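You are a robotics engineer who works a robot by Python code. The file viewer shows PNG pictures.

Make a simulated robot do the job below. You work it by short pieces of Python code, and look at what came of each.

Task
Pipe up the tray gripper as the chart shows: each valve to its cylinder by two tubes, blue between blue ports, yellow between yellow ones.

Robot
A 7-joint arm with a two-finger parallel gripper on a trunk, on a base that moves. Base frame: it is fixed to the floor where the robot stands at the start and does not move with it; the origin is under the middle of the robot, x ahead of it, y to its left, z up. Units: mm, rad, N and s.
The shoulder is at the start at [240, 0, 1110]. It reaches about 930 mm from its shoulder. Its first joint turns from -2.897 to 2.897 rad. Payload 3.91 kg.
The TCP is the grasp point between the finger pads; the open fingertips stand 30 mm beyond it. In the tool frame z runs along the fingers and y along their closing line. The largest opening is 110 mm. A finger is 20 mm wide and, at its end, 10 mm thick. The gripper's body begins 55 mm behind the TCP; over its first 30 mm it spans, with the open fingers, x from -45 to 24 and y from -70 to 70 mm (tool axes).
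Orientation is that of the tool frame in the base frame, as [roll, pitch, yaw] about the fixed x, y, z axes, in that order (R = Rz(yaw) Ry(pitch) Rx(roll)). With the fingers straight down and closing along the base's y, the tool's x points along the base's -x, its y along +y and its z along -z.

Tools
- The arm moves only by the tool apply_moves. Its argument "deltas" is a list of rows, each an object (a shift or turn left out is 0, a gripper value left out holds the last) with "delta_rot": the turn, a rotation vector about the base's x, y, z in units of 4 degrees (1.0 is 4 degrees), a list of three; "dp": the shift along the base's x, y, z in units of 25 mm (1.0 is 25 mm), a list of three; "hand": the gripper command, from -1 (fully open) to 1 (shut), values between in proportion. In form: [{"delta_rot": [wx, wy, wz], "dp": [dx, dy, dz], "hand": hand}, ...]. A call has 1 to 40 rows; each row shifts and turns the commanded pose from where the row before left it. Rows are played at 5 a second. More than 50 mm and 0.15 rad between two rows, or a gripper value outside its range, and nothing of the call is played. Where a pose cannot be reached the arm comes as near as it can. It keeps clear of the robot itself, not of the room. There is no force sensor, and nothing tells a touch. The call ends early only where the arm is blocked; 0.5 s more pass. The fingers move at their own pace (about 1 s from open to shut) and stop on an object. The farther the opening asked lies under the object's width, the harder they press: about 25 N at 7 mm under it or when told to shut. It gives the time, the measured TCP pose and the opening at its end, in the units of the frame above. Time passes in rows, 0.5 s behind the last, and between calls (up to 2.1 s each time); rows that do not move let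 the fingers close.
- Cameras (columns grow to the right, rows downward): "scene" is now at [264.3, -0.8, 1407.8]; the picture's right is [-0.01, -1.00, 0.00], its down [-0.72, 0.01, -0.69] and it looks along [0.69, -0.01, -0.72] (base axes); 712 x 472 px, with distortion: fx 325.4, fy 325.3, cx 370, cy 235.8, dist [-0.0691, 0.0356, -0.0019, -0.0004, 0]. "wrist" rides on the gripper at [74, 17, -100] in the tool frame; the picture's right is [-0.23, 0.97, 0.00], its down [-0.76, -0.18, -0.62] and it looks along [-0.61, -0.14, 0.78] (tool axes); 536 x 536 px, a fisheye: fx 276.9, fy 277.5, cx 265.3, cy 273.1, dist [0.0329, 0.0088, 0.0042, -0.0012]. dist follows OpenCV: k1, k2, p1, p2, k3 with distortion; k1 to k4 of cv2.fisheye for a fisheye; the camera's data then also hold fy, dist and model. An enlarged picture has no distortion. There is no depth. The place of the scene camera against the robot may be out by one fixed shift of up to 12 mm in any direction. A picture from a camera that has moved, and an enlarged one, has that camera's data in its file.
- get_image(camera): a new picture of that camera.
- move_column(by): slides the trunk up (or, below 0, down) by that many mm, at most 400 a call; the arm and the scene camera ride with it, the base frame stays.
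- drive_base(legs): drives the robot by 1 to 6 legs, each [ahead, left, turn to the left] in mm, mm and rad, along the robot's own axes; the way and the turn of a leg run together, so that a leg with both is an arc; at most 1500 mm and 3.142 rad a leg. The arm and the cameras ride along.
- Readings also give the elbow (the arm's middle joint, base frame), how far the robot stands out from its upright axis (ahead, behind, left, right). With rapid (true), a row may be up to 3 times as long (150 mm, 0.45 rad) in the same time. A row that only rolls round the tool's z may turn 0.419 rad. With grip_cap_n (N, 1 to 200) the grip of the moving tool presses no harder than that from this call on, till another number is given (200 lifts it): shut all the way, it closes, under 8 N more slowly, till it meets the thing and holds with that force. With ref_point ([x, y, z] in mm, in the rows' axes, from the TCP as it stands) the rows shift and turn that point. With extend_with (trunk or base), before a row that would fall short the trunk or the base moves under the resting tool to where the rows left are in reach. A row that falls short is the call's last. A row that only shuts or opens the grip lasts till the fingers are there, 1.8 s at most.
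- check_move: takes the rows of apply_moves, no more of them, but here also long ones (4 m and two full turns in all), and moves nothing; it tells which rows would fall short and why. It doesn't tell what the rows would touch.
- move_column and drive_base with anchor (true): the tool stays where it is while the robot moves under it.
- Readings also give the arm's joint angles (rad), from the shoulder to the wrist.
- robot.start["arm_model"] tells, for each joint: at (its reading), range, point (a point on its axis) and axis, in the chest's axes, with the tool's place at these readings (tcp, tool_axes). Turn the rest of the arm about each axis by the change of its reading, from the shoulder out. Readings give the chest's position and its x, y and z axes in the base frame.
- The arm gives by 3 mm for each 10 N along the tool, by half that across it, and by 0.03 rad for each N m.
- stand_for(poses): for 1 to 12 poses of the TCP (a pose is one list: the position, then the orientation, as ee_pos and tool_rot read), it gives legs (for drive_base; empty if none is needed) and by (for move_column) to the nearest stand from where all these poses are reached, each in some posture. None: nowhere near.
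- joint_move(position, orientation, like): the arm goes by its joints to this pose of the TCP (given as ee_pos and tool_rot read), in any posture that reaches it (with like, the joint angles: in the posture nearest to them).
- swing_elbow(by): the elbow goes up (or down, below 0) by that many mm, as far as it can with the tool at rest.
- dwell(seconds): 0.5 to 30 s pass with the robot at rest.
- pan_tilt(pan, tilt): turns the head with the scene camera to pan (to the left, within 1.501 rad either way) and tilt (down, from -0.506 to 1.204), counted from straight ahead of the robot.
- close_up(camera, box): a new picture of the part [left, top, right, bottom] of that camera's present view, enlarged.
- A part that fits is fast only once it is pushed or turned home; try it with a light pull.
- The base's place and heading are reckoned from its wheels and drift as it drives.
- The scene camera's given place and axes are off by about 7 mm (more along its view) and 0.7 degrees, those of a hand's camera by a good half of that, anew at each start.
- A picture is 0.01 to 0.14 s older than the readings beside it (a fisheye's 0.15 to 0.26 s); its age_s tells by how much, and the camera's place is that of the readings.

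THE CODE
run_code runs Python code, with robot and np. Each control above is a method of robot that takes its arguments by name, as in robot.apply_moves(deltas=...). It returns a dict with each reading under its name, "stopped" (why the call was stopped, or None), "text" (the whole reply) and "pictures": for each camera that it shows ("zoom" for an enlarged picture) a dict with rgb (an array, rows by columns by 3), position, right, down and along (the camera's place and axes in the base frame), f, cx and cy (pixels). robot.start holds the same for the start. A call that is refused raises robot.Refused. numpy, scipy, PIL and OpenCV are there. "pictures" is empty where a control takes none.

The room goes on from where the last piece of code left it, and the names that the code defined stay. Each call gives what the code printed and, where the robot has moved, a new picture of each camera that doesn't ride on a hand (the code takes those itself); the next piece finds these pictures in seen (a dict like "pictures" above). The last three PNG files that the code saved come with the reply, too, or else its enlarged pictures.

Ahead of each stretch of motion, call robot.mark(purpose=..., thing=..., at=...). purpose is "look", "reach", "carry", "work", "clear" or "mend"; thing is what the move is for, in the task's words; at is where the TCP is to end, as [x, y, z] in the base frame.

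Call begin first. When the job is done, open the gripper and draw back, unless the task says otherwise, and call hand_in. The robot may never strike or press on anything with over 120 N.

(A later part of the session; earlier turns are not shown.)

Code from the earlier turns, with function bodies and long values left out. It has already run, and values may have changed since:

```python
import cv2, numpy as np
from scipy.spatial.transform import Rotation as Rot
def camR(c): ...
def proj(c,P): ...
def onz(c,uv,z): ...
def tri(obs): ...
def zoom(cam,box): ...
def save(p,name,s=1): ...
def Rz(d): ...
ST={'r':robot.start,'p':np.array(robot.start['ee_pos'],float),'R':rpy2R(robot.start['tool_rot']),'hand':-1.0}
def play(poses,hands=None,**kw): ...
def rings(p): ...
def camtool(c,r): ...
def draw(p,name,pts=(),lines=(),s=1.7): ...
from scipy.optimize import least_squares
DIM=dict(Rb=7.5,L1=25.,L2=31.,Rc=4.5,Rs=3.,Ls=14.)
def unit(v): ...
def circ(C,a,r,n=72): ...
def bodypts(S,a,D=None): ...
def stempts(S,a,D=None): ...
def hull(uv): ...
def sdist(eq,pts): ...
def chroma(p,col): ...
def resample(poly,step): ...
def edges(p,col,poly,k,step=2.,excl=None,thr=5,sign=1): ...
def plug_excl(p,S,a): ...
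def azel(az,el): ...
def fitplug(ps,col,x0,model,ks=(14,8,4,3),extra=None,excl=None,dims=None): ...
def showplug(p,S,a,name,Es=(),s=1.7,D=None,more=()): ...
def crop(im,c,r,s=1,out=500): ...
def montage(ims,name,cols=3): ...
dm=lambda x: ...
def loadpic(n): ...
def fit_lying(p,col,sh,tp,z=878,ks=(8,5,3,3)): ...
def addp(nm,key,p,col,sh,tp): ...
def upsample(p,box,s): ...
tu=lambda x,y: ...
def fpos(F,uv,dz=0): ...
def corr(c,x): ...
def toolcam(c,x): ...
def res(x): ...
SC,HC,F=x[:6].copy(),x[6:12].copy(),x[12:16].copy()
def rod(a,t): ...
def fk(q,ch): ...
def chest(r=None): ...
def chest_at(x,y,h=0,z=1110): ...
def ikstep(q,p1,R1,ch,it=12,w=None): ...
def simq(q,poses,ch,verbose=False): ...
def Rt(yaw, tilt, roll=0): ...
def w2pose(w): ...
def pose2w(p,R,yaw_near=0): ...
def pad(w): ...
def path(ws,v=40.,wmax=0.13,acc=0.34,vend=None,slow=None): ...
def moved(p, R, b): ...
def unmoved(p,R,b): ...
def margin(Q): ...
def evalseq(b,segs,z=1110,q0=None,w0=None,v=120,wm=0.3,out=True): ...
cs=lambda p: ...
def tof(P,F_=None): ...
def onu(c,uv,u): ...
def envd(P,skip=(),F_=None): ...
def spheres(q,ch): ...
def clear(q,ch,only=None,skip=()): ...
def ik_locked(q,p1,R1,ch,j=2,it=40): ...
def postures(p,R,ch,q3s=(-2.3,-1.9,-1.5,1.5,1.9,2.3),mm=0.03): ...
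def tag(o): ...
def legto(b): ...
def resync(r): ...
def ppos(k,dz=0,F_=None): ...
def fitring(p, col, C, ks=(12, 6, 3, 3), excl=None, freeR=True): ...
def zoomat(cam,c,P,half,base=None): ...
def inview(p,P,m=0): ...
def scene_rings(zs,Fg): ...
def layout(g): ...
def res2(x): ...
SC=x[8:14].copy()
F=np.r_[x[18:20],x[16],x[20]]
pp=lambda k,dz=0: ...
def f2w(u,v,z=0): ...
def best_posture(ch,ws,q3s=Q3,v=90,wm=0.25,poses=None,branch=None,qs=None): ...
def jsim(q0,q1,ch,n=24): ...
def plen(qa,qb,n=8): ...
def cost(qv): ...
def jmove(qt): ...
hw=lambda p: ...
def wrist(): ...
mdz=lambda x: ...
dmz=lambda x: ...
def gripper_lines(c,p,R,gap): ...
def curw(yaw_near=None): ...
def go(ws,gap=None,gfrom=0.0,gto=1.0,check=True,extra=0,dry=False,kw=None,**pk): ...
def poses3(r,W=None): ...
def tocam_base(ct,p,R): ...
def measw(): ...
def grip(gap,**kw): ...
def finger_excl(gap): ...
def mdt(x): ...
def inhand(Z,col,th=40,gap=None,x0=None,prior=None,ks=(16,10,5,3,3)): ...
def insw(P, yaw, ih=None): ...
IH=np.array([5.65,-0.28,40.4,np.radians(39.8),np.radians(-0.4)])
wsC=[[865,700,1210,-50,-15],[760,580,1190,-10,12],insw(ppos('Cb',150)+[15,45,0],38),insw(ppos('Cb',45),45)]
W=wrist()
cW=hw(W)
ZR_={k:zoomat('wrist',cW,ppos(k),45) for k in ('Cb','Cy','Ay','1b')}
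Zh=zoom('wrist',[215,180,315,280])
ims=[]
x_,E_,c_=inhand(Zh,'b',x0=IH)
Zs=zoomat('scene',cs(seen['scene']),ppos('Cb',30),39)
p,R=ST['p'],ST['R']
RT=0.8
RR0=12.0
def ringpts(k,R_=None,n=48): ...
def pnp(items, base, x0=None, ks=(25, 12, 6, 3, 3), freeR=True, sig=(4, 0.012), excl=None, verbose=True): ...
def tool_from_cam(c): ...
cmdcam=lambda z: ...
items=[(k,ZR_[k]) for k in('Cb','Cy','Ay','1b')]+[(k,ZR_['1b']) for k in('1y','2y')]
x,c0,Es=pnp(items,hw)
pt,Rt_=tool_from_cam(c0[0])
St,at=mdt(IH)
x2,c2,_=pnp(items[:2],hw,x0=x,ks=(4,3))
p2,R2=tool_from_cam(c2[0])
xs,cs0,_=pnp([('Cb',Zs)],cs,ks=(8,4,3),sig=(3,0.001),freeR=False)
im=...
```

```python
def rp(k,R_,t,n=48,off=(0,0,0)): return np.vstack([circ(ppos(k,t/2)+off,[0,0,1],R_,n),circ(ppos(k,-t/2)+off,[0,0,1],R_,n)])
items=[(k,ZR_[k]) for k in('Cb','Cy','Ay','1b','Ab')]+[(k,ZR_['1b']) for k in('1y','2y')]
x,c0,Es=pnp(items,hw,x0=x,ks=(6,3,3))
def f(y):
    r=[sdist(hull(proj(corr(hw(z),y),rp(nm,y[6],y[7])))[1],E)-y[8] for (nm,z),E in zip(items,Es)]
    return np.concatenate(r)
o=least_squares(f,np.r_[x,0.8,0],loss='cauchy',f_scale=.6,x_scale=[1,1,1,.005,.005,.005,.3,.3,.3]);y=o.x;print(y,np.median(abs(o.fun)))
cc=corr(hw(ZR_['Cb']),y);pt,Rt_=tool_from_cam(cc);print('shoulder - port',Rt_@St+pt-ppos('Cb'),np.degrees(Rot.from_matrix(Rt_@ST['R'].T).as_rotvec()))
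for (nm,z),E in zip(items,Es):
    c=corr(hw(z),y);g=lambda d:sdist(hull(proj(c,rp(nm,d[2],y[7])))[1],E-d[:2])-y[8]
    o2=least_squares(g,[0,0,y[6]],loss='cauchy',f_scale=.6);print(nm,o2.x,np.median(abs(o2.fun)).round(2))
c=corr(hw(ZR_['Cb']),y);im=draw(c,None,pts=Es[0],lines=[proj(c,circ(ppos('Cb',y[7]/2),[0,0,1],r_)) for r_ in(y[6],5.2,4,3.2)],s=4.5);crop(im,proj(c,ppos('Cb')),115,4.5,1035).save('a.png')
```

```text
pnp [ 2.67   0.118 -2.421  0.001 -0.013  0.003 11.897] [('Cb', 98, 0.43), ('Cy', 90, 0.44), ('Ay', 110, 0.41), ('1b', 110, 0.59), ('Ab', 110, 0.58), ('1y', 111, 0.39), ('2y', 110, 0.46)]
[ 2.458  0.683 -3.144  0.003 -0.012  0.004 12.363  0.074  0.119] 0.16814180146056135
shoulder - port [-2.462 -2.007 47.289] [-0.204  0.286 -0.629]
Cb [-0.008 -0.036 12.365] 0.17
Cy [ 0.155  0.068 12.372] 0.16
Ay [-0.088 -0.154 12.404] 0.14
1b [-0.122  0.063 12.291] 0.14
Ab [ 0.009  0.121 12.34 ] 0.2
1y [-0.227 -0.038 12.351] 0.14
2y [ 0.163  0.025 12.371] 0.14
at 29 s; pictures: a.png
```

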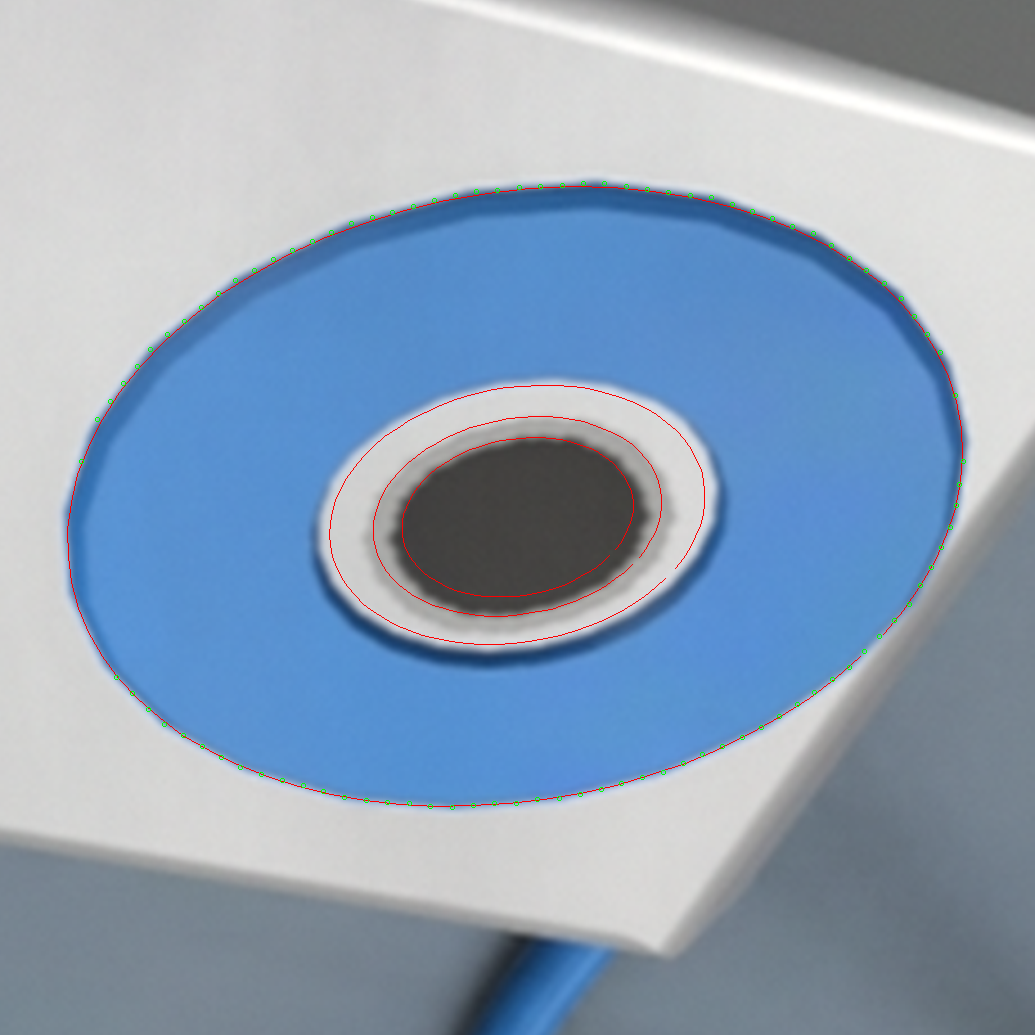

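```python
RT=0.1;RR0=12.38
xs,cs0,_=pnp([('Cb',Zs)],cs,ks=(8,4,3),sig=(1,0.001),freeR=False)
def overlay(c,p,R,k,name,ih=None,s=6,rad=130,dz=35,out=1000):
    St,at=mdt(IH if ih is None else ih)
    im=showplug(c,R@St+p,R@at,None,more=[proj(c,circ(ppos(k),[0,0,1],RR0)),proj(c,circ(R@(St-30*at)+p,R@at,3.9)),proj(c,circ(R@(St-24*at)+p,R@at,6.84))],s=s)
    im=crop(im,proj(c,ppos(k,dz)),rad,s,out)
    if name: im.save(name)
    return im
overlay(cs0[0],pt,Rt_,'Cb','a.png')
```

```text
pnp [ 0.04  -0.282  0.316  0.    -0.     0.    12.38 ] [('Cb', 110, 0.08)]
at 29 s; pictures: a.png
```

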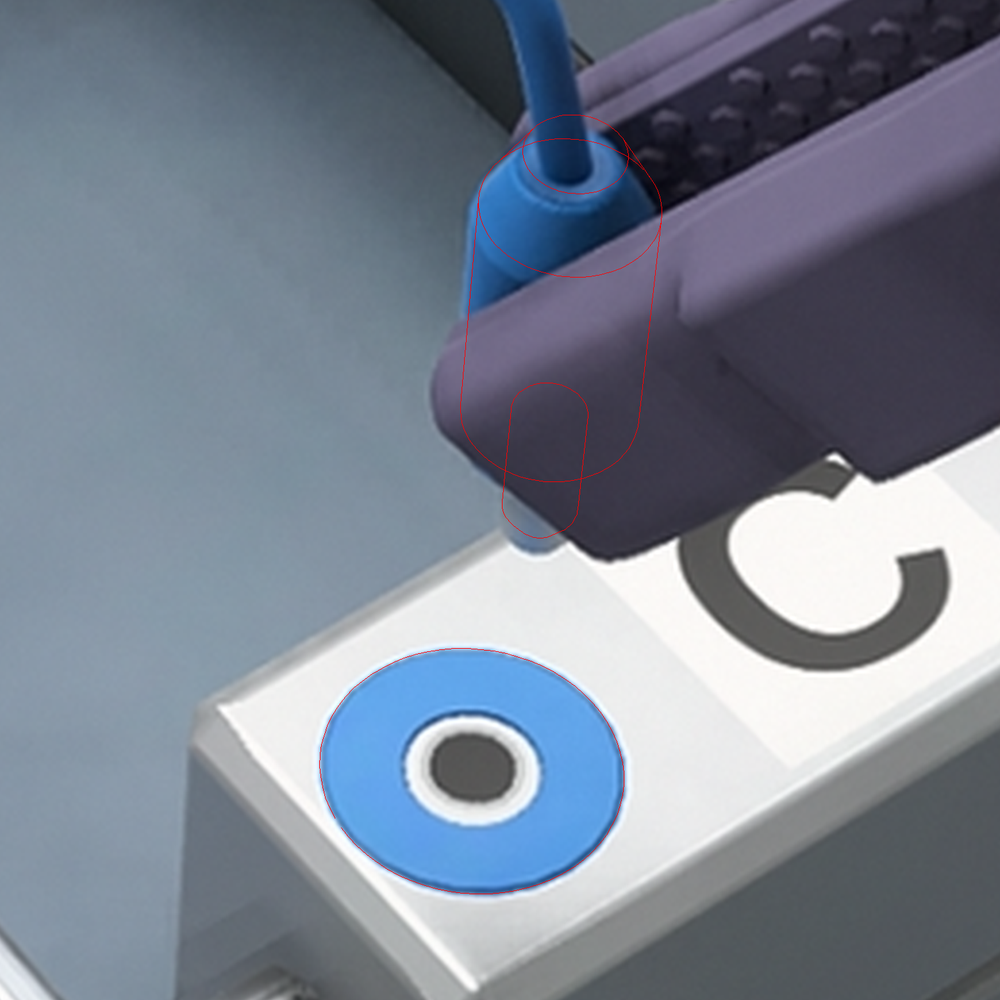

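```python
def shift(d,v=14,**k):
    w=curw();w[:3]+=d;return go([w],v=v,check=False,**k)
r=shift([1.9,1.5,-29.5])
def look_port(k,others=(),scene=True,name='a.png',pred=None):
    W=wrist();cW=cmdcam(W);it=[(kk,zoomat('wrist',cW,ppos(kk),45)) for kk in (k,)+tuple(others)]
    St,at=mdt(IH)
    def ex(c):
        ct=toolcam(c,HC);return [(hull(proj(ct,bodypts(St,at)))[1],4),(hull(proj(ct,stempts(St,at)))[1],4)]+[(hull(proj(ct,np.array([[x_,sg*y_,z_] for x_ in(-11,11) for y_ in(6,19) for z_ in(-50,30)])))[1],4) for sg in(1,-1)]
    x,c0,Es=pnp(it,cmdcam,freeR=False,excl=ex,ks=(30,15,6,3,3))
    pt,Rt_=tool_from_cam(c0[0]);d=Rt_@St+pt-ppos(k);tip=d+Rt_@at*DIM['Ls']
    print('shoulder - port',d,'tip',tip,'axis',Rt_@at,'| tool - commanded',pt-ST['p'])
    Zh=zoom('wrist',[215,165,315,265]);ch_=corr(cmdcam(Zh),x)
    ims=[showplug(ch_,Rt_@St+pt,Rt_@at,None,more=[proj(ch_,circ(ppos(k),[0,0,1],r_)) for r_ in(RR0,3.4)],s=1.5)]
    if scene:
        Zs=zoomat('scene',cs(robot.get_image(camera='scene')['pictures']['scene']),ppos(k,15),39)
        try: c_=pnp([(k,Zs)],cs,ks=(8,4,3),sig=(1,0.001),freeR=False,verbose=False)[1][0]
        except Exception as e: c_=cs(Zs)
        ims.append(overlay(c_,pt,Rt_,k,None,rad=100,dz=20,out=804))
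    montage(ims,name,2);return d,tip,Zh
d,tip,Zh=look_port('Cb',('Cy','1b','Ay'))
```

```text
t 30.2 pos [660.1, 182.9, 991.8] rot [3.136, 0.691, -2.361] gap 12.8 q [1.438, 0.904, -1.14, 2.126, 1.637, -1.717, -0.668] elbow [274.2, 148.3, 944.9] chest [256.8, 482.6, 1154.9] stopped None
   err [-0.462  1.494  0.04 ] [-0.255  0.039 -0.07 ]
pnp [ 3.401  1.781 -4.39   0.004 -0.011  0.002 12.432] [('Cb', 98, 0.22), ('Cy', 110, 0.22), ('1b', 110, 0.13), ('Ay', 111, 0.21)]
shoulder - port [-2.356  0.335 17.918] tip [-2.41   0.289  4.518] axis [-0.004 -0.003 -1.   ] | tool - commanded [-4.273 -0.89   2.53 ]
at 30 s; pictures: scene, a.png
```

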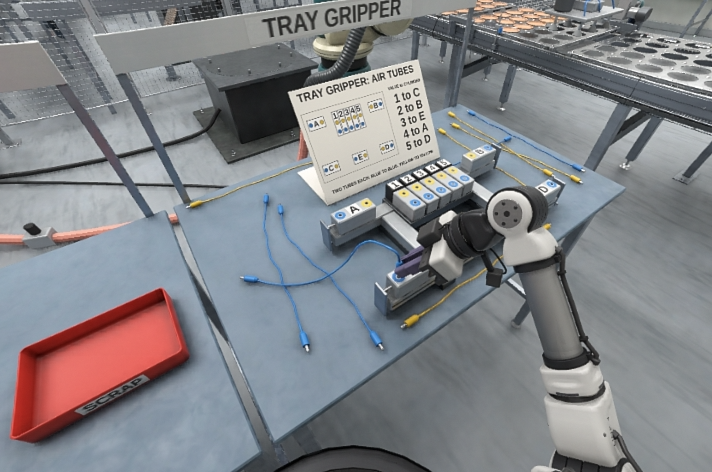

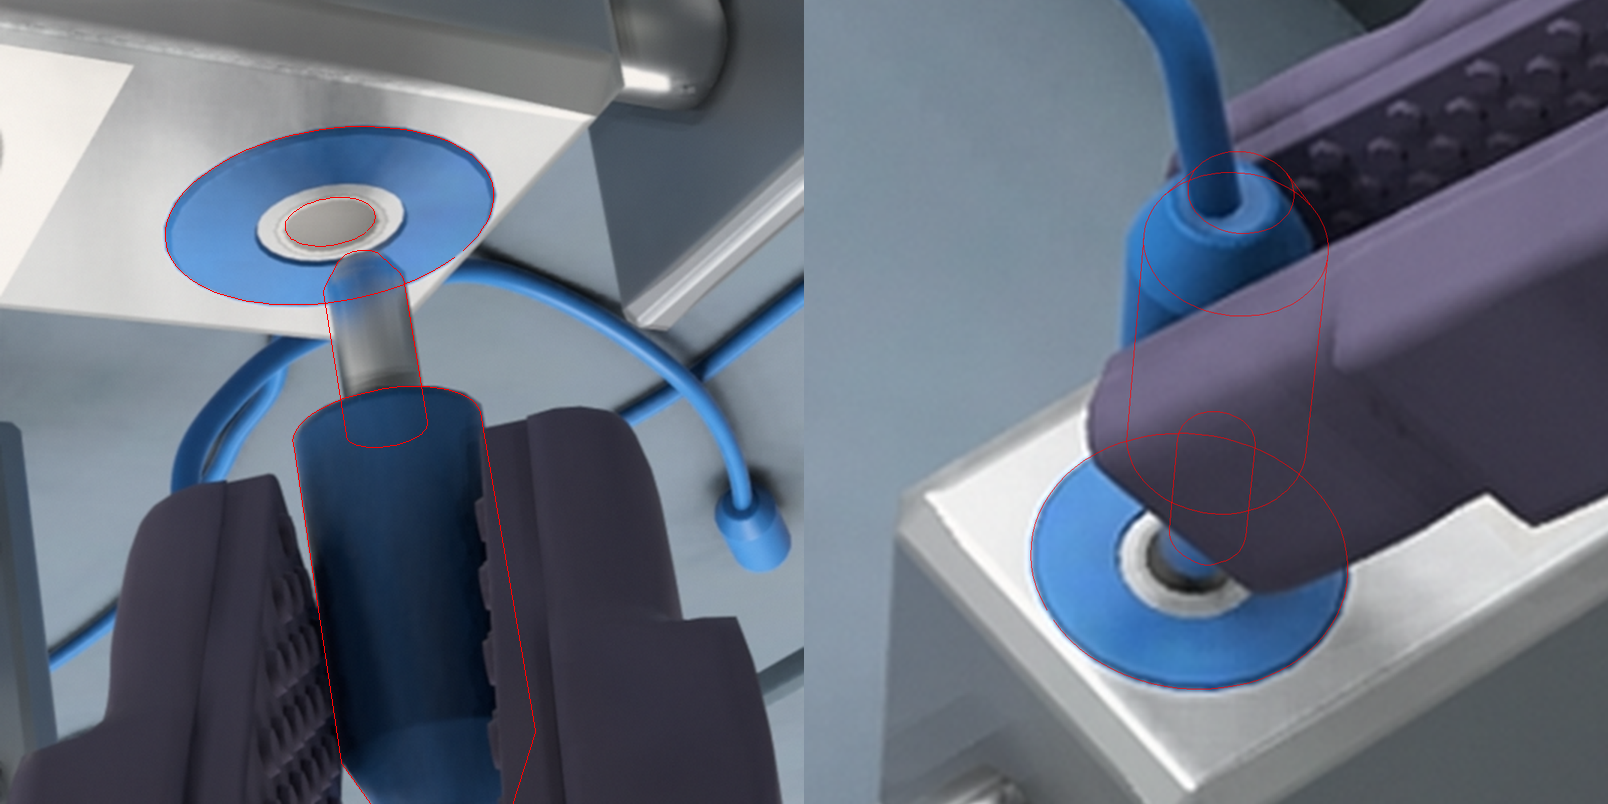

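```python
def pnp(items,base,x0=None,ks=(25,12,6,3,3),freeR=False,sig=(4,0.012),excl=None,verbose=True):
    x=np.zeros(6) if x0 is None else np.array(x0[:6],float)
    for k in ks:
        Es=[]
        for nm,z in items:
            chroma(z,nm[1]);c=corr(base(z),x);poly=hull(proj(c,circ(ppos(nm),[0,0,1],RR0,48)))[0]
            minor=min(cv2.minAreaRect(poly.astype(np.float32))[1])
            Es.append(edges(c,nm[1],poly,min(k,max(3,minor*.45)),step=max(2,cv2.arcLength(poly.astype(np.float32),True)/110),thr=6,excl=excl(c) if excl else None))
        B=[base(z) for nm,z in items];CP=[circ(ppos(nm),[0,0,1],RR0,96) for nm,z in items];fs=max(k/4,.6)
        def f(x):
            r=np.concatenate([sdist(hull(proj(corr(b,x),P))[1],E) for b,P,E in zip(B,CP,Es) if len(E)])
            return np.r_[np.sign(r)*fs*np.sqrt(np.log1p((r/fs)**2)),x[:3]/sig[0],x[3:6]/sig[1]]
        x=least_squares(f,x,x_scale=[1,1,1,.005,.005,.005],max_nfev=25).x
    c0=[corr(base(z),x) for nm,z in items]
    st=[(nm,len(E),round(float(np.median(abs(sdist(hull(proj(c,P))[1],E)))),2) if len(E) else None) for (nm,z),E,c,P in zip(items,Es,c0,CP)]
    if verbose: print('pnp',x,st)
    return x,c0,Es
W=wrist();cW=cmdcam(W);it=[(kk,zoomat('wrist',cW,ppos(kk),45)) for kk in('Cb','Cy','1b','Ay','Ab','2b')]
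def ex_hand(c):
    St,at=mdt(IH);ct=toolcam(c,HC);return [(hull(proj(ct,bodypts(St,at)))[1],4),(hull(proj(ct,stempts(St,at)))[1],4)]+[(hull(proj(ct,np.array([[x_,sg*y_,z_] for x_ in(-11,11) for y_ in(6,19) for z_ in(-50,30)])))[1],4) for sg in(1,-1)]
x,c0,Es=pnp([i for i in it if i[0]!='Ab'],cmdcam,excl=ex_hand,ks=(30,15,6,3,3));pt,Rt_=tool_from_cam(c0[0])
Zs=zoomat('scene',cs(seen['scene']),ppos('Cb',15),39)
c_=pnp([('Cb',Zs),('Cy',Zs)][:1],cs,ks=(8,4,3),sig=(1,0.001))[1][0]
St,at=mdt(IH);Sb,ab=Rt_@St+pt,Rt_@at;print(Sb-ppos('Cb'))
def exs(c): return [(hull(proj(c,np.array([[x_,y_,z_] for x_ in(-10,10) for y_ in(6.3,17) for z_ in(-40,30)])@Rt_.T+pt+[1,1,-.6]))[1],5)]
xs,E2,e=fitplug([c_],'b',[0,0],lambda x:(Sb+x[0]*np.array(c_['right'])+x[1]*np.array(c_['down']),ab),ks=(8,5,3,3),excl=exs);print('scene shift',xs,e,len(E2[0]))
S2_=Sb+xs[0]*np.array(c_['right'])+xs[1]*np.array(c_['down'])
X,err=tri([(c0[0],proj(c0[0],Sb-15*ab)),(c_,proj(c_,S2_-15*ab))]);X=X+15*ab;print('joint',X-ppos('Cb'),err,'range ratio',np.linalg.norm(X-c0[0]['position'])/np.linalg.norm(Sb-c0[0]['position']))
crop(showplug(c_,S2_,ab,None,Es=E2[0],s=6),proj(c_,ppos('Cb',20)),100,6,900).save('a.png')
```

```text
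pnp [ 3.456  1.775 -4.224  0.004 -0.011  0.002] [('Cb', 98, 0.38), ('Cy', 110, 0.5), ('1b', 110, 0.31), ('Ay', 111, 0.45), ('2b', 23, 0.31)]
pnp [ 0.136 -0.269  0.084  0.     0.    -0.   ] [('Cb', 71, 0.06)]
[-2.218  0.406 17.862]
scene shift [-1.055  0.452] 0.11620823394656554 28
joint [-1.575  1.17  17.332] [0.28, 0.28] range ratio 1.0071667078234416
at 30 s; pictures: a.png
```

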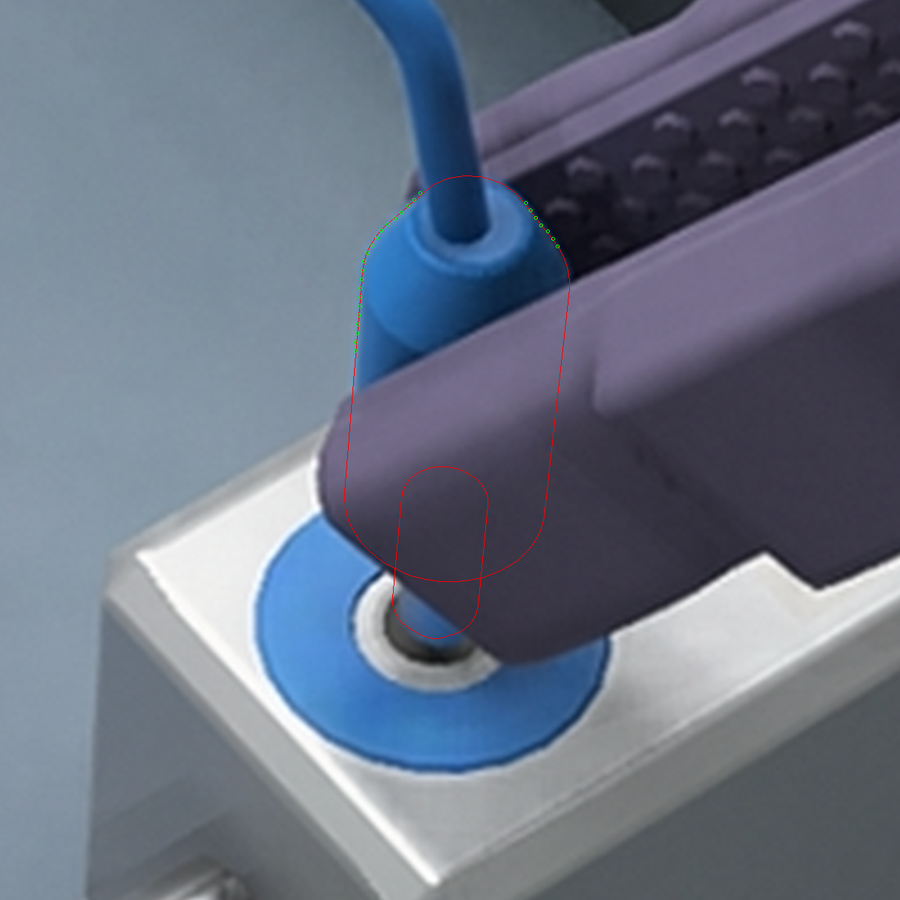

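```python
IH[:3]=Rt_.T@(X-pt);print(IH[:3])
def steps(ds,hands=None,**kw):
    p=ST['p'].copy();P=[]
    for d in ds: p=p+np.array(d,float);P.append((p.copy(),ST['R']))
    return play(P,hands,**kw)
robot.mark(purpose='work',thing='blue plug into the blue port of cylinder C',at=[float(v) for v in ST['p']+[1.6,-1.2,-20]])
r=steps([[1.6,-1.2,-1.5],[0,0,-4],[0,0,-5],[0,0,-5],[0,0,-4.5]])
def look_port(k,others=(),scene=True,name='a.png',x0=None):
    W=wrist();cW=cmdcam(W);it=[(kk,zoomat('wrist',cW,ppos(kk),45)) for kk in (k,)+tuple(others)]
    St,at=mdt(IH)
    x,c0,Es=pnp(it,cmdcam,excl=ex_hand,ks=(30,15,6,3,3) if x0 is None else (15,8,4,3),x0=x0)
    pt,Rt_=tool_from_cam(c0[0]);d=Rt_@St+pt-ppos(k);tip=d+Rt_@at*DIM['Ls']
    print('shoulder - port',d,'tip',tip,'axis',Rt_@at,'| tool - commanded',pt-ST['p'])
    Zh=zoom('wrist',[215,165,315,265]);ch_=corr(cmdcam(Zh),x)
    ims=[showplug(ch_,Rt_@St+pt,Rt_@at,None,more=[proj(ch_,circ(ppos(k),[0,0,1],r_)) for r_ in(RR0,3.4)],s=1.3)]
    if scene:
        Zs=zoomat('scene',cs(robot.get_image(camera='scene')['pictures']['scene']),ppos(k,15),39)
        try: c_=pnp([(k,Zs)],cs,ks=(8,4,3),sig=(1,0.001),verbose=False)[1][0]
        except Exception as e: c_=cs(Zs)
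        ims.append(overlay(c_,pt,Rt_,k,None,rad=100,dz=20,out=697))
    montage(ims,name,2);ST['x']=x;return d,tip,Zh
d,tip,Zh=look_port('Cb',('Cy','1b','Ay'),x0=x)
```

```text
[ 5.221 -0.187 41.442]
t 31.6 pos [660.8, 180.5, 975.2] rot [3.134, 0.705, -2.358] gap 12.8 q [1.454, 0.867, -1.166, 2.112, 1.609, -1.712, -0.707] elbow [276.6, 159.0, 933.6] chest [255.3, 482.3, 1155.4] stopped None
   err [-1.362  0.294  3.44 ] [ 0.372 -0.468  0.175]
pnp [ 3.64   2.689 -4.34  -0.012 -0.014  0.011] [('Cb', 2, 0.09), ('Cy', 1, 0.0), ('1b', 45, 0.67), ('Ay', 23, 0.7)]
shoulder - port [1.15  0.215 0.451] tip [  1.201   0.369 -12.948] axis [ 0.004  0.011 -1.   ] | tool - commanded [-3.397 -0.975  5.234]
at 32 s; pictures: scene, a.png
```

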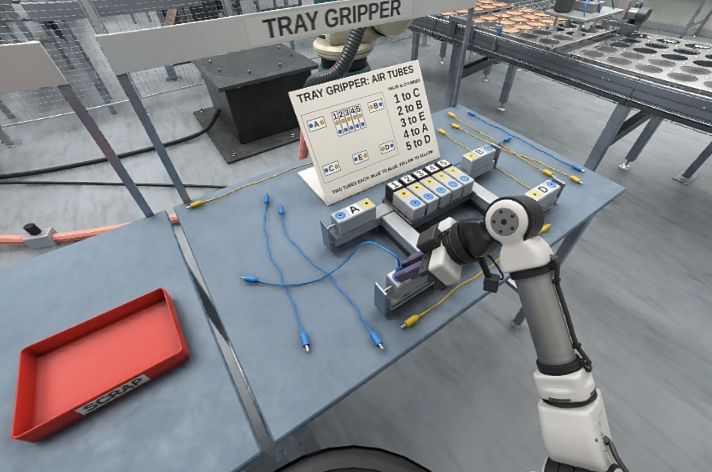

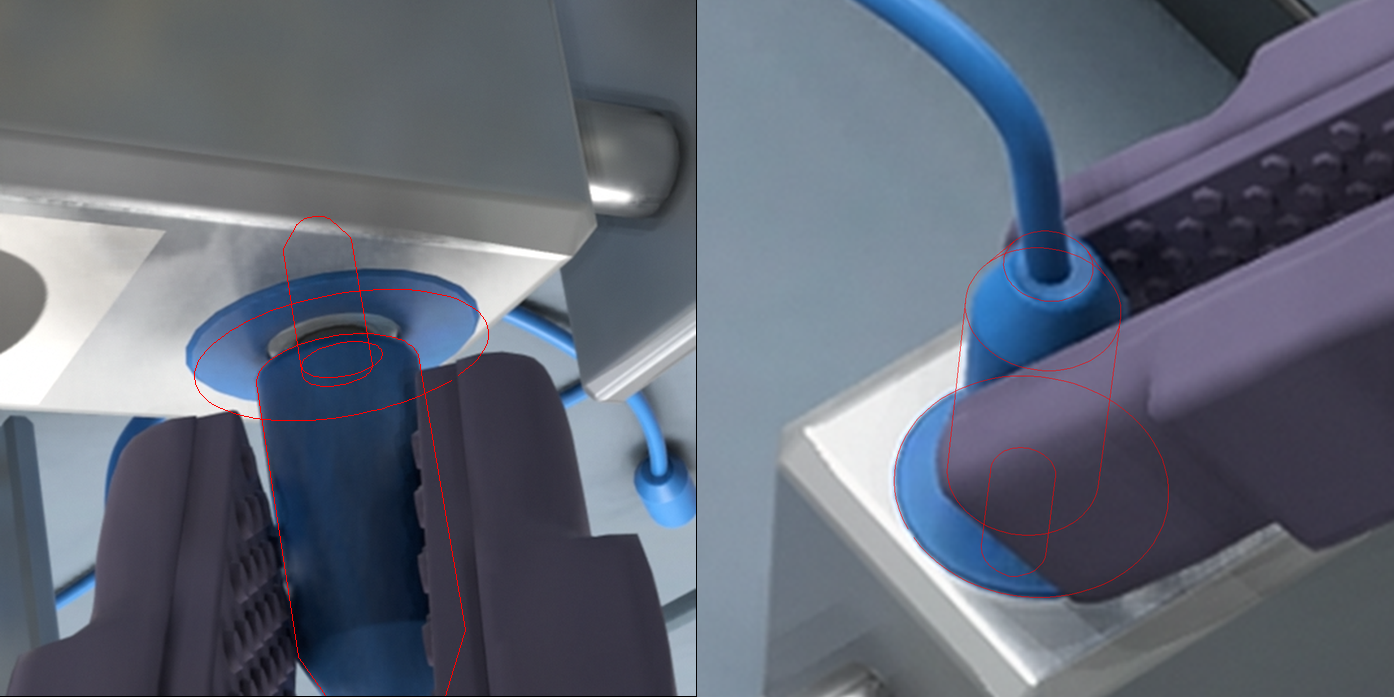

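```python
def look_port(k,others=(),scene=True,name='a.png',dp=None,ks=(30,15,6,3,3)):
    W=wrist();off=(ST.get('off',np.zeros(3)) if dp is None else np.array(dp,float))
    base=lambda z:tocam_base(toolcam(z,HC),ST['p']+off,ST['R'])
    cW=base(W);it=[(kk,zoomat('wrist',cW,ppos(kk),45)) for kk in (k,)+tuple(others)]
    St,at=mdt(IH)
    x,c0,Es=pnp(it,base,excl=ex_hand,ks=ks)
    pt,Rt_=tool_from_cam(c0[0]);d=Rt_@St+pt-ppos(k);tip=d+Rt_@at*DIM['Ls']
    print('shoulder - port',d,'tip',tip,'axis',Rt_@at,'| tool - commanded',pt-ST['p'])
    Zh=zoom('wrist',[215,165,315,265]);ch_=corr(base(Zh),x)
    ims=[showplug(ch_,Rt_@St+pt,Rt_@at,None,more=[proj(ch_,circ(ppos(k),[0,0,1],r_)) for r_ in(RR0,3.4)],s=1.3)]
    if scene:
        Zs=zoomat('scene',cs(robot.get_image(camera='scene')['pictures']['scene']),ppos(k,15),39)
        try: c_=pnp([(k,Zs)],cs,ks=(8,4,3),sig=(1,0.001),verbose=False)[1][0]
        except Exception as e: c_=cs(Zs)
        ims.append(overlay(c_,pt,Rt_,k,None,rad=100,dz=20,out=697))
    montage(ims,name,2);ST['lastoff']=pt-ST['p'];return d,tip,Zh
d,tip,Zh=look_port('Cb',('Cy',),dp=[-4,-1,7.3])
crop(draw(Zh,None,s=4),(260,270),150,4,1000).save('b.png');Zin1=Zh
```

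```text
pnp [ 1.163 -0.112 -0.207 -0.004 -0.008  0.006] [('Cb', 55, 0.41), ('Cy', 111, 0.26)]
shoulder - port [0.111 0.081 2.717] tip [  0.105   0.14  -10.682] axis [-0.     0.004 -1.   ] | tool - commanded [-4.163 -0.991  7.68 ]
at 32 s; pictures: a.png, b.png
```

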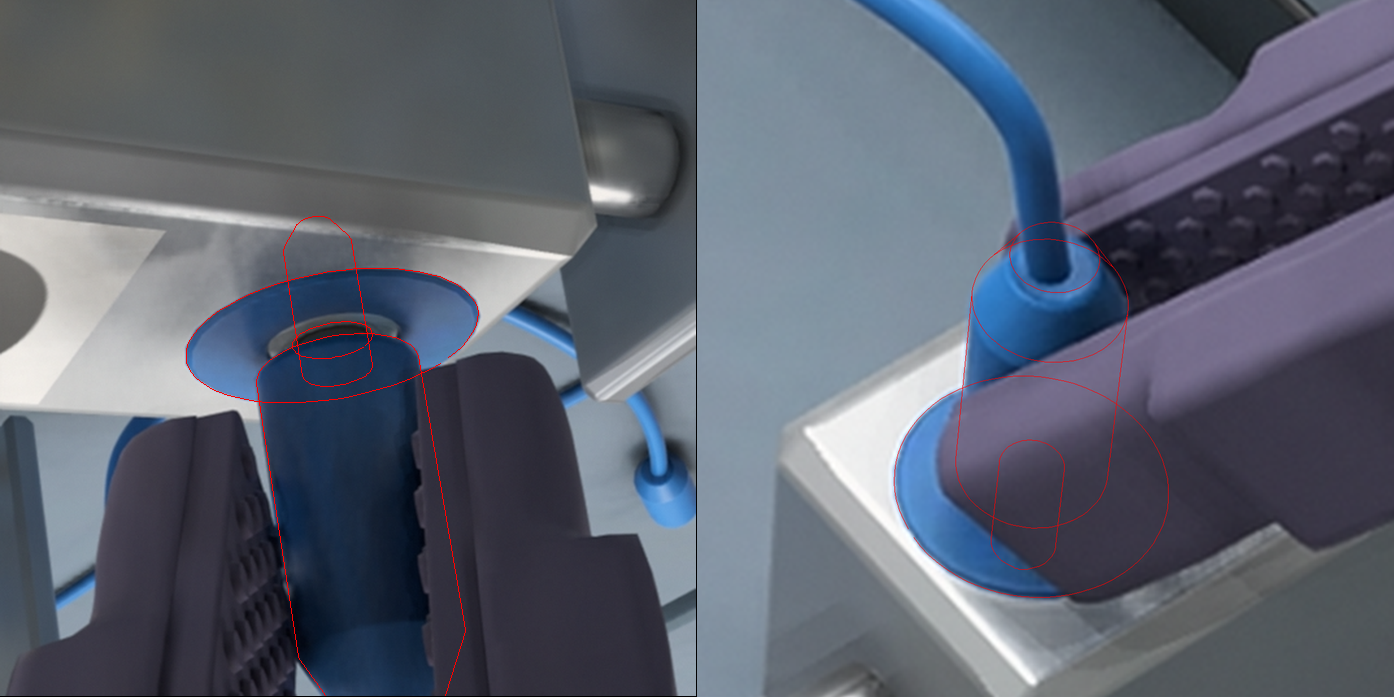

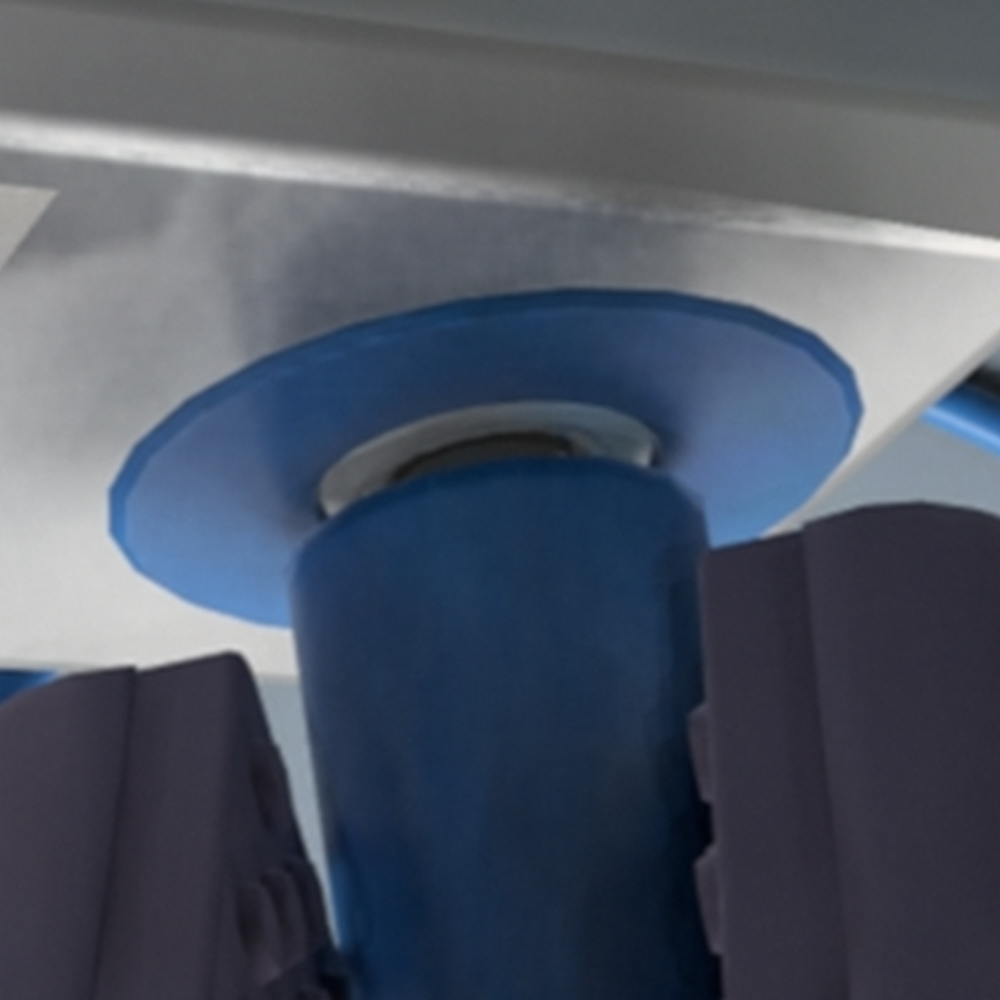

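```python
r=steps([[0,0,-2],[0,0,-2]])
d,tip,Zh=look_port('Cb',('Cy',),dp=[-4,-1,10],ks=(45,25,12,6,3,3))
crop(draw(Zh,None,s=4),(260,270),150,4,1000).save('b.png')
```

```text
t 32.1 pos [660.6, 180.4, 975.0] rot [3.137, 0.71, -2.356] gap 12.8 q [1.457, 0.862, -1.166, 2.112, 1.609, -1.71, -0.714] elbow [275.2, 159.3, 932.7] chest [255.0, 482.7, 1155.5] stopped None
   err [-1.562  0.194  7.24 ] [ 0.482 -0.763  0.178]
pnp [ 0.192 -1.633 -0.141 -0.005 -0.003  0.008] [('Cb', 41, 0.26), ('Cy', 111, 0.27)]
shoulder - port [-0.086  0.035  0.051] tip [ -0.097   0.139 -13.349] axis [-0.001  0.008 -1.   ] | tool - commanded [-4.279 -1.227  8.964]
at 32 s; pictures: scene, a.png, b.png
```

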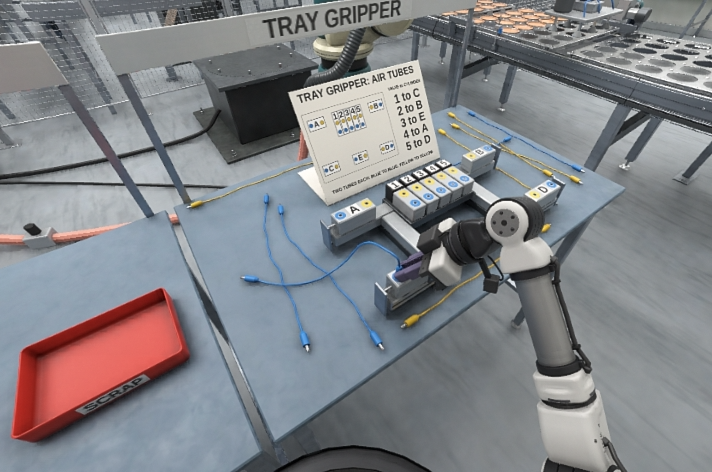

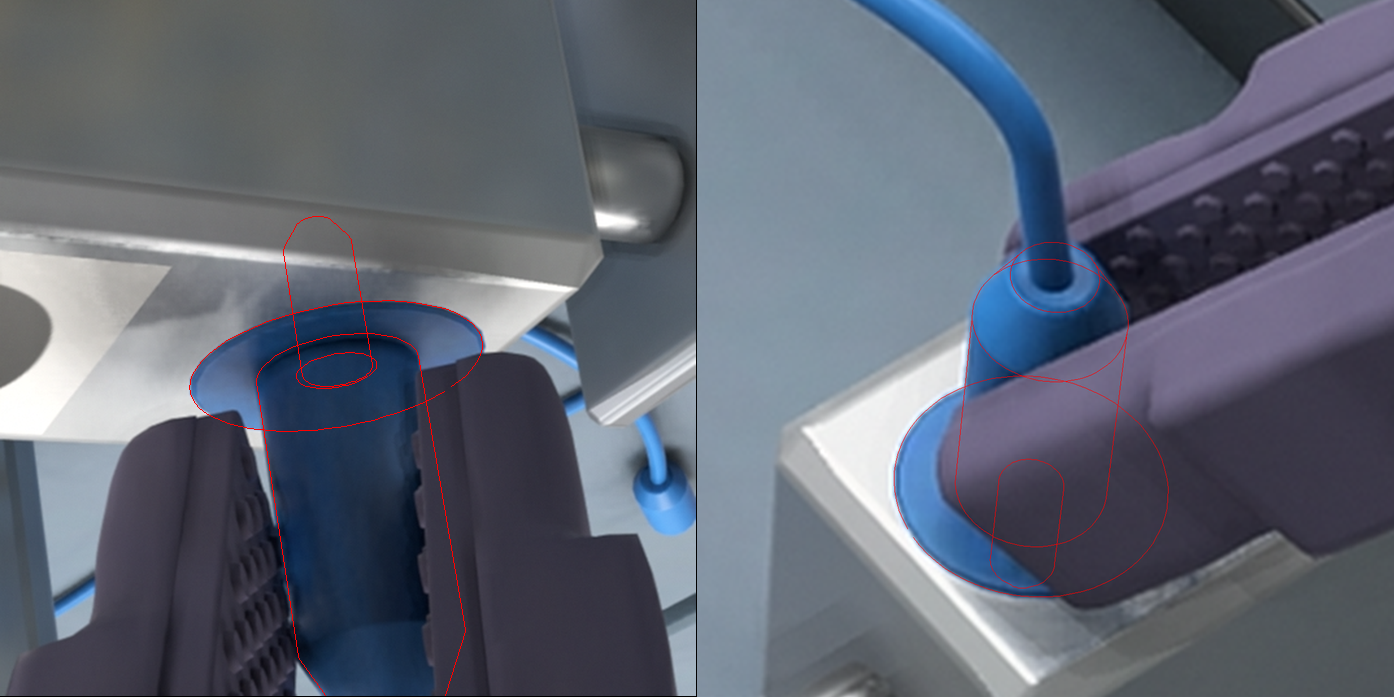

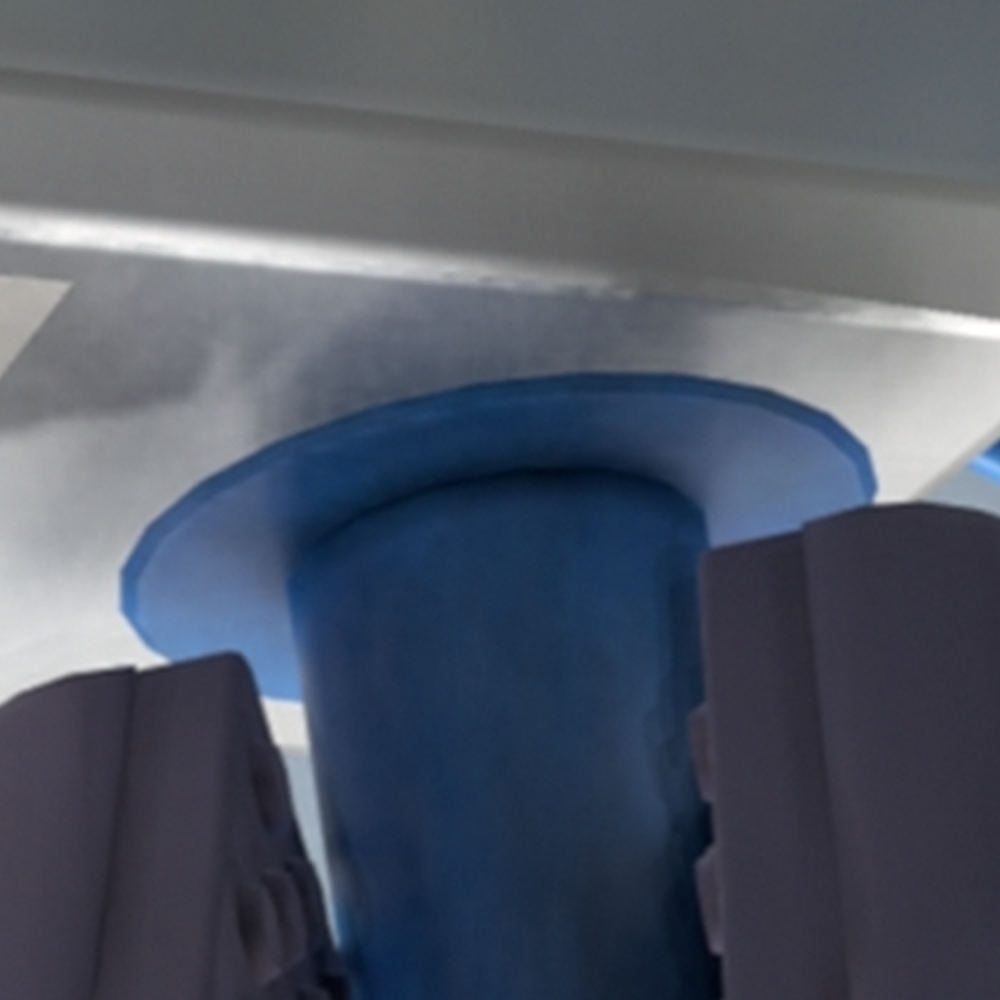

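```python
robot.mark(purpose='work',thing='light pull on the blue plug in cylinder C',at=[float(v) for v in ST['p']+[0,0,9.2]])
r=steps([[0,0,4.6],[0,0,4.6]])
d,tip,Zh=look_port('Cb',('Cy',),dp=[-4,-1,0.5],ks=(45,25,12,6,3,3))
```

```text
t 32.7 pos [661.1, 180.5, 975.3] rot [3.127, 0.699, -2.363] gap 12.8 q [1.45, 0.871, -1.162, 2.112, 1.611, -1.717, -0.702] elbow [278.8, 160.6, 934.4] chest [256.4, 482.5, 1154.9] stopped None
   err [-1.062  0.294 -1.66 ] [ 0.348 -0.009  0.146]
pnp [-0.003 -1.088 -0.145 -0.003 -0.002  0.01 ] [('Cb', 43, 0.28), ('Cy', 110, 0.26)]
shoulder - port [-0.072  0.012  0.023] tip [ -0.121   0.131 -13.377] axis [-0.004  0.009 -1.   ] | tool - commanded [-4.156 -1.296 -0.236]
at 33 s; pictures: scene, a.png
```

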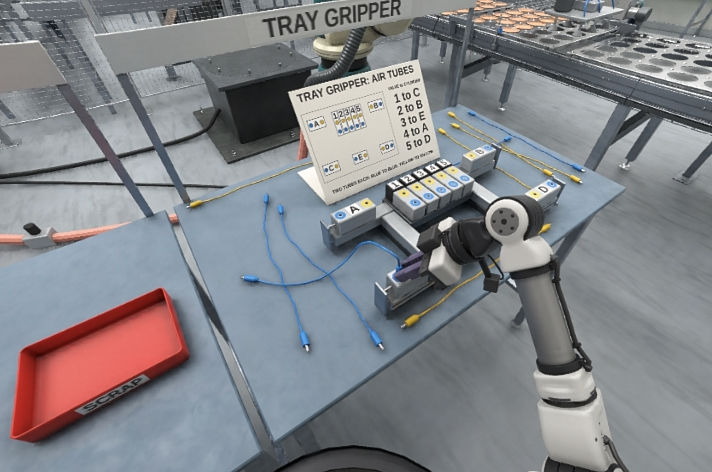

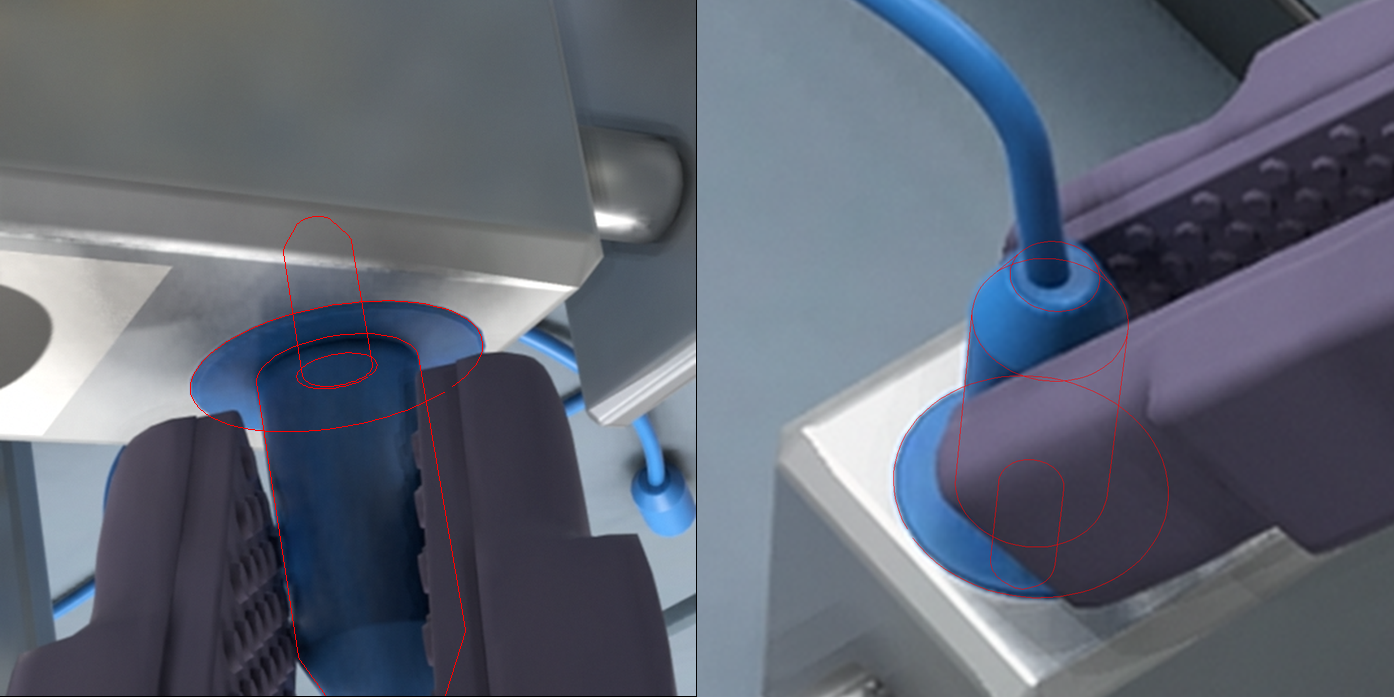

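```python
for k_ in DIM: DIM[k_]*=1.007
# keep the frame in the arm's commanded coordinates; the head camera gets a matching rigid correction per stand
ST['off']=np.zeros(3);Fs=F.copy()
c_=ppos('Cb');D=Rz(0.45);F=np.r_[D@(F[:3]-c_)+c_+[3.4,1.3,-2.4],F[3]+np.radians(0.45)];ZP=854.0
def cs(p):
    c=corr(p,SC);D=Rz(np.degrees(F[3]-Fs[3]));c['position']=D@(c['position']-Fs[:3])+F[:3];c['right'],c['down'],c['along']=(D@camR(c)).T;return c
def scene(): return robot.get_image(camera='scene')['pictures']['scene']
def scene_plug(col,sh,tp,name='a.png',tilt=False):
    S_=scene();P=onz(cs(S_),sh,ZP);a=onz(cs(S_),tp,ZP)-P;Z=zoomat('scene',cs(S_),P,39);c=cs(Z)
    if tilt: md=lambda x:(np.array([x[0],x[1],ZP+max(0,-np.sin(x[3]))*0+0]),azel(x[2],x[3]));x0=[P[0],P[1],np.arctan2(a[1],a[0]),0]
    else: md=lambda x:(np.array([x[0],x[1],ZP]),azel(x[2],0));x0=[P[0],P[1],np.arctan2(a[1],a[0])]
    x,Es,e=fitplug([c],col,x0,md,ks=(20,12,6,3,3));S,a=md(x)
    crop(showplug(c,S,a,None,s=4),proj(c,S-8*a),130,4,700).save(name);print('plug',S,'az %.1f'%np.degrees(x[2]),'el %.1f'%np.degrees(np.arcsin(a[2])),'e %.2f'%e,'frame',tof(S).round());return S,a
Sg,ag=scene_plug('b',(246,278.5),(240,277.5),tilt=True)
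yg=np.degrees(np.arctan2(ag[1],ag[0]))+180;T=Sg-12*ag;ch=chest();q=np.array(ST['r']['joint angles'])
IHn=np.array([5.6,0,41,np.radians(40),0])
for y0 in(yg,yg-360):
  for y2 in(50,25):
    ws=[[T[0],T[1],960,y0,-50],[T[0],T[1],857,y0,-50],[T[0]-10,T[1]-40,1000,y0+(y2-y0)*.12,-35],[860,260,1100,y0+(y2-y0)*.55,5],insw(ppos('1b',100)+[0,25,0],y2+(y0-y2)*.08,IHn),insw(ppos('1b',0),y2,IHn)]
    for t in best_posture(ch,ws,(-2.4,-2.1,-1.8,-1.5,1.5,1.8,2.1,2.4))[:3]: print(round(y0),y2,'m %.2f'%t[1],t[2],t[3].round(2),t[4].round(2))
```

```text
plug [882.995 463.185 854.   ] az 50.6 el -2.9 e 0.31 frame [ 50. 489. -85.]
231 50 m 0.31 (68, 'fore', 'pC') [ 0.79  1.74 -1.8   2.05 -1.26  0.43 -0.32] [ 0.96  1.73 -1.9   1.14 -0.57  1.18  1.69]
231 50 m 0.06 (68, 'wrist', 'pC') [-1.18  1.75  1.8   2.05  2.21  1.82 -2.21] [-0.03  1.89  2.21  1.14  1.5   1.65  0.82]
231 50 m 0.01 (68, 'wrist', 'pC') [-1.03  2.11  2.1   2.05  1.95  1.48 -2.4 ] [-0.06  1.85  2.12  1.14  1.58  1.7   0.82]
231 25 m 0.43 (70, 'wrist', 'pC') [ 0.79  1.74 -1.8   2.05 -1.26  0.43 -0.32] [ 1.1   1.84 -1.94  1.48 -0.66  0.74  2.16]
231 25 m 0.07 (70, 'wrist', 'pC') [-1.03  2.11  2.1   2.05  1.95  1.48 -2.4 ] [-0.25  1.87  1.98  1.48  1.83  1.56  1.  ]
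231 25 m 0.04 (70, 'wrist', 'pC') [-1.18  1.75  1.8   2.05  2.21  1.82 -2.21] [-0.26  1.84  1.94  1.48  1.86  1.59  1.01]
-129 50 m 0.29 (68, 'wrist', 'pC') [-1.03  2.11  2.1   2.05 -1.19 -1.48  0.74] [-0.07  1.84  2.09  1.14 -1.53 -1.71 -2.32]
-129 50 m 0.20 (68, 'fore', 'pC') [ 0.79  1.74 -1.8   2.05  1.88 -0.43  2.82] [ 0.97  1.36 -1.3   1.14  1.91 -1.48 -1.22]
-129 50 m 0.17 (27, 'fore', 'pC') [ 0.83  1.26 -1.5   2.05  1.5  -0.91  2.91] [ 0.94  1.28 -1.16  1.14  1.78 -1.56 -1.19]
-129 25 m 0.33 (70, 'wrist', 'pC') [-1.03  2.11  2.1   2.05 -1.19 -1.48  0.74] [-0.22  1.92  2.05  1.48 -1.37 -1.51 -2.15]
-129 25 m 0.20 (70, 'wrist', 'pC') [ 0.79  1.74 -1.8   2.05  1.88 -0.43  2.82] [ 1.15  1.38 -1.42  1.48  1.79 -1.13 -0.68]
-129 25 m 0.19 (28, 'fore', 'pC') [ 0.83  1.26 -1.5   2.05  1.5  -0.91  2.91] [ 1.12  1.26 -1.28  1.48  1.64 -1.25 -0.66]
at 33 s; pictures: a.png
```

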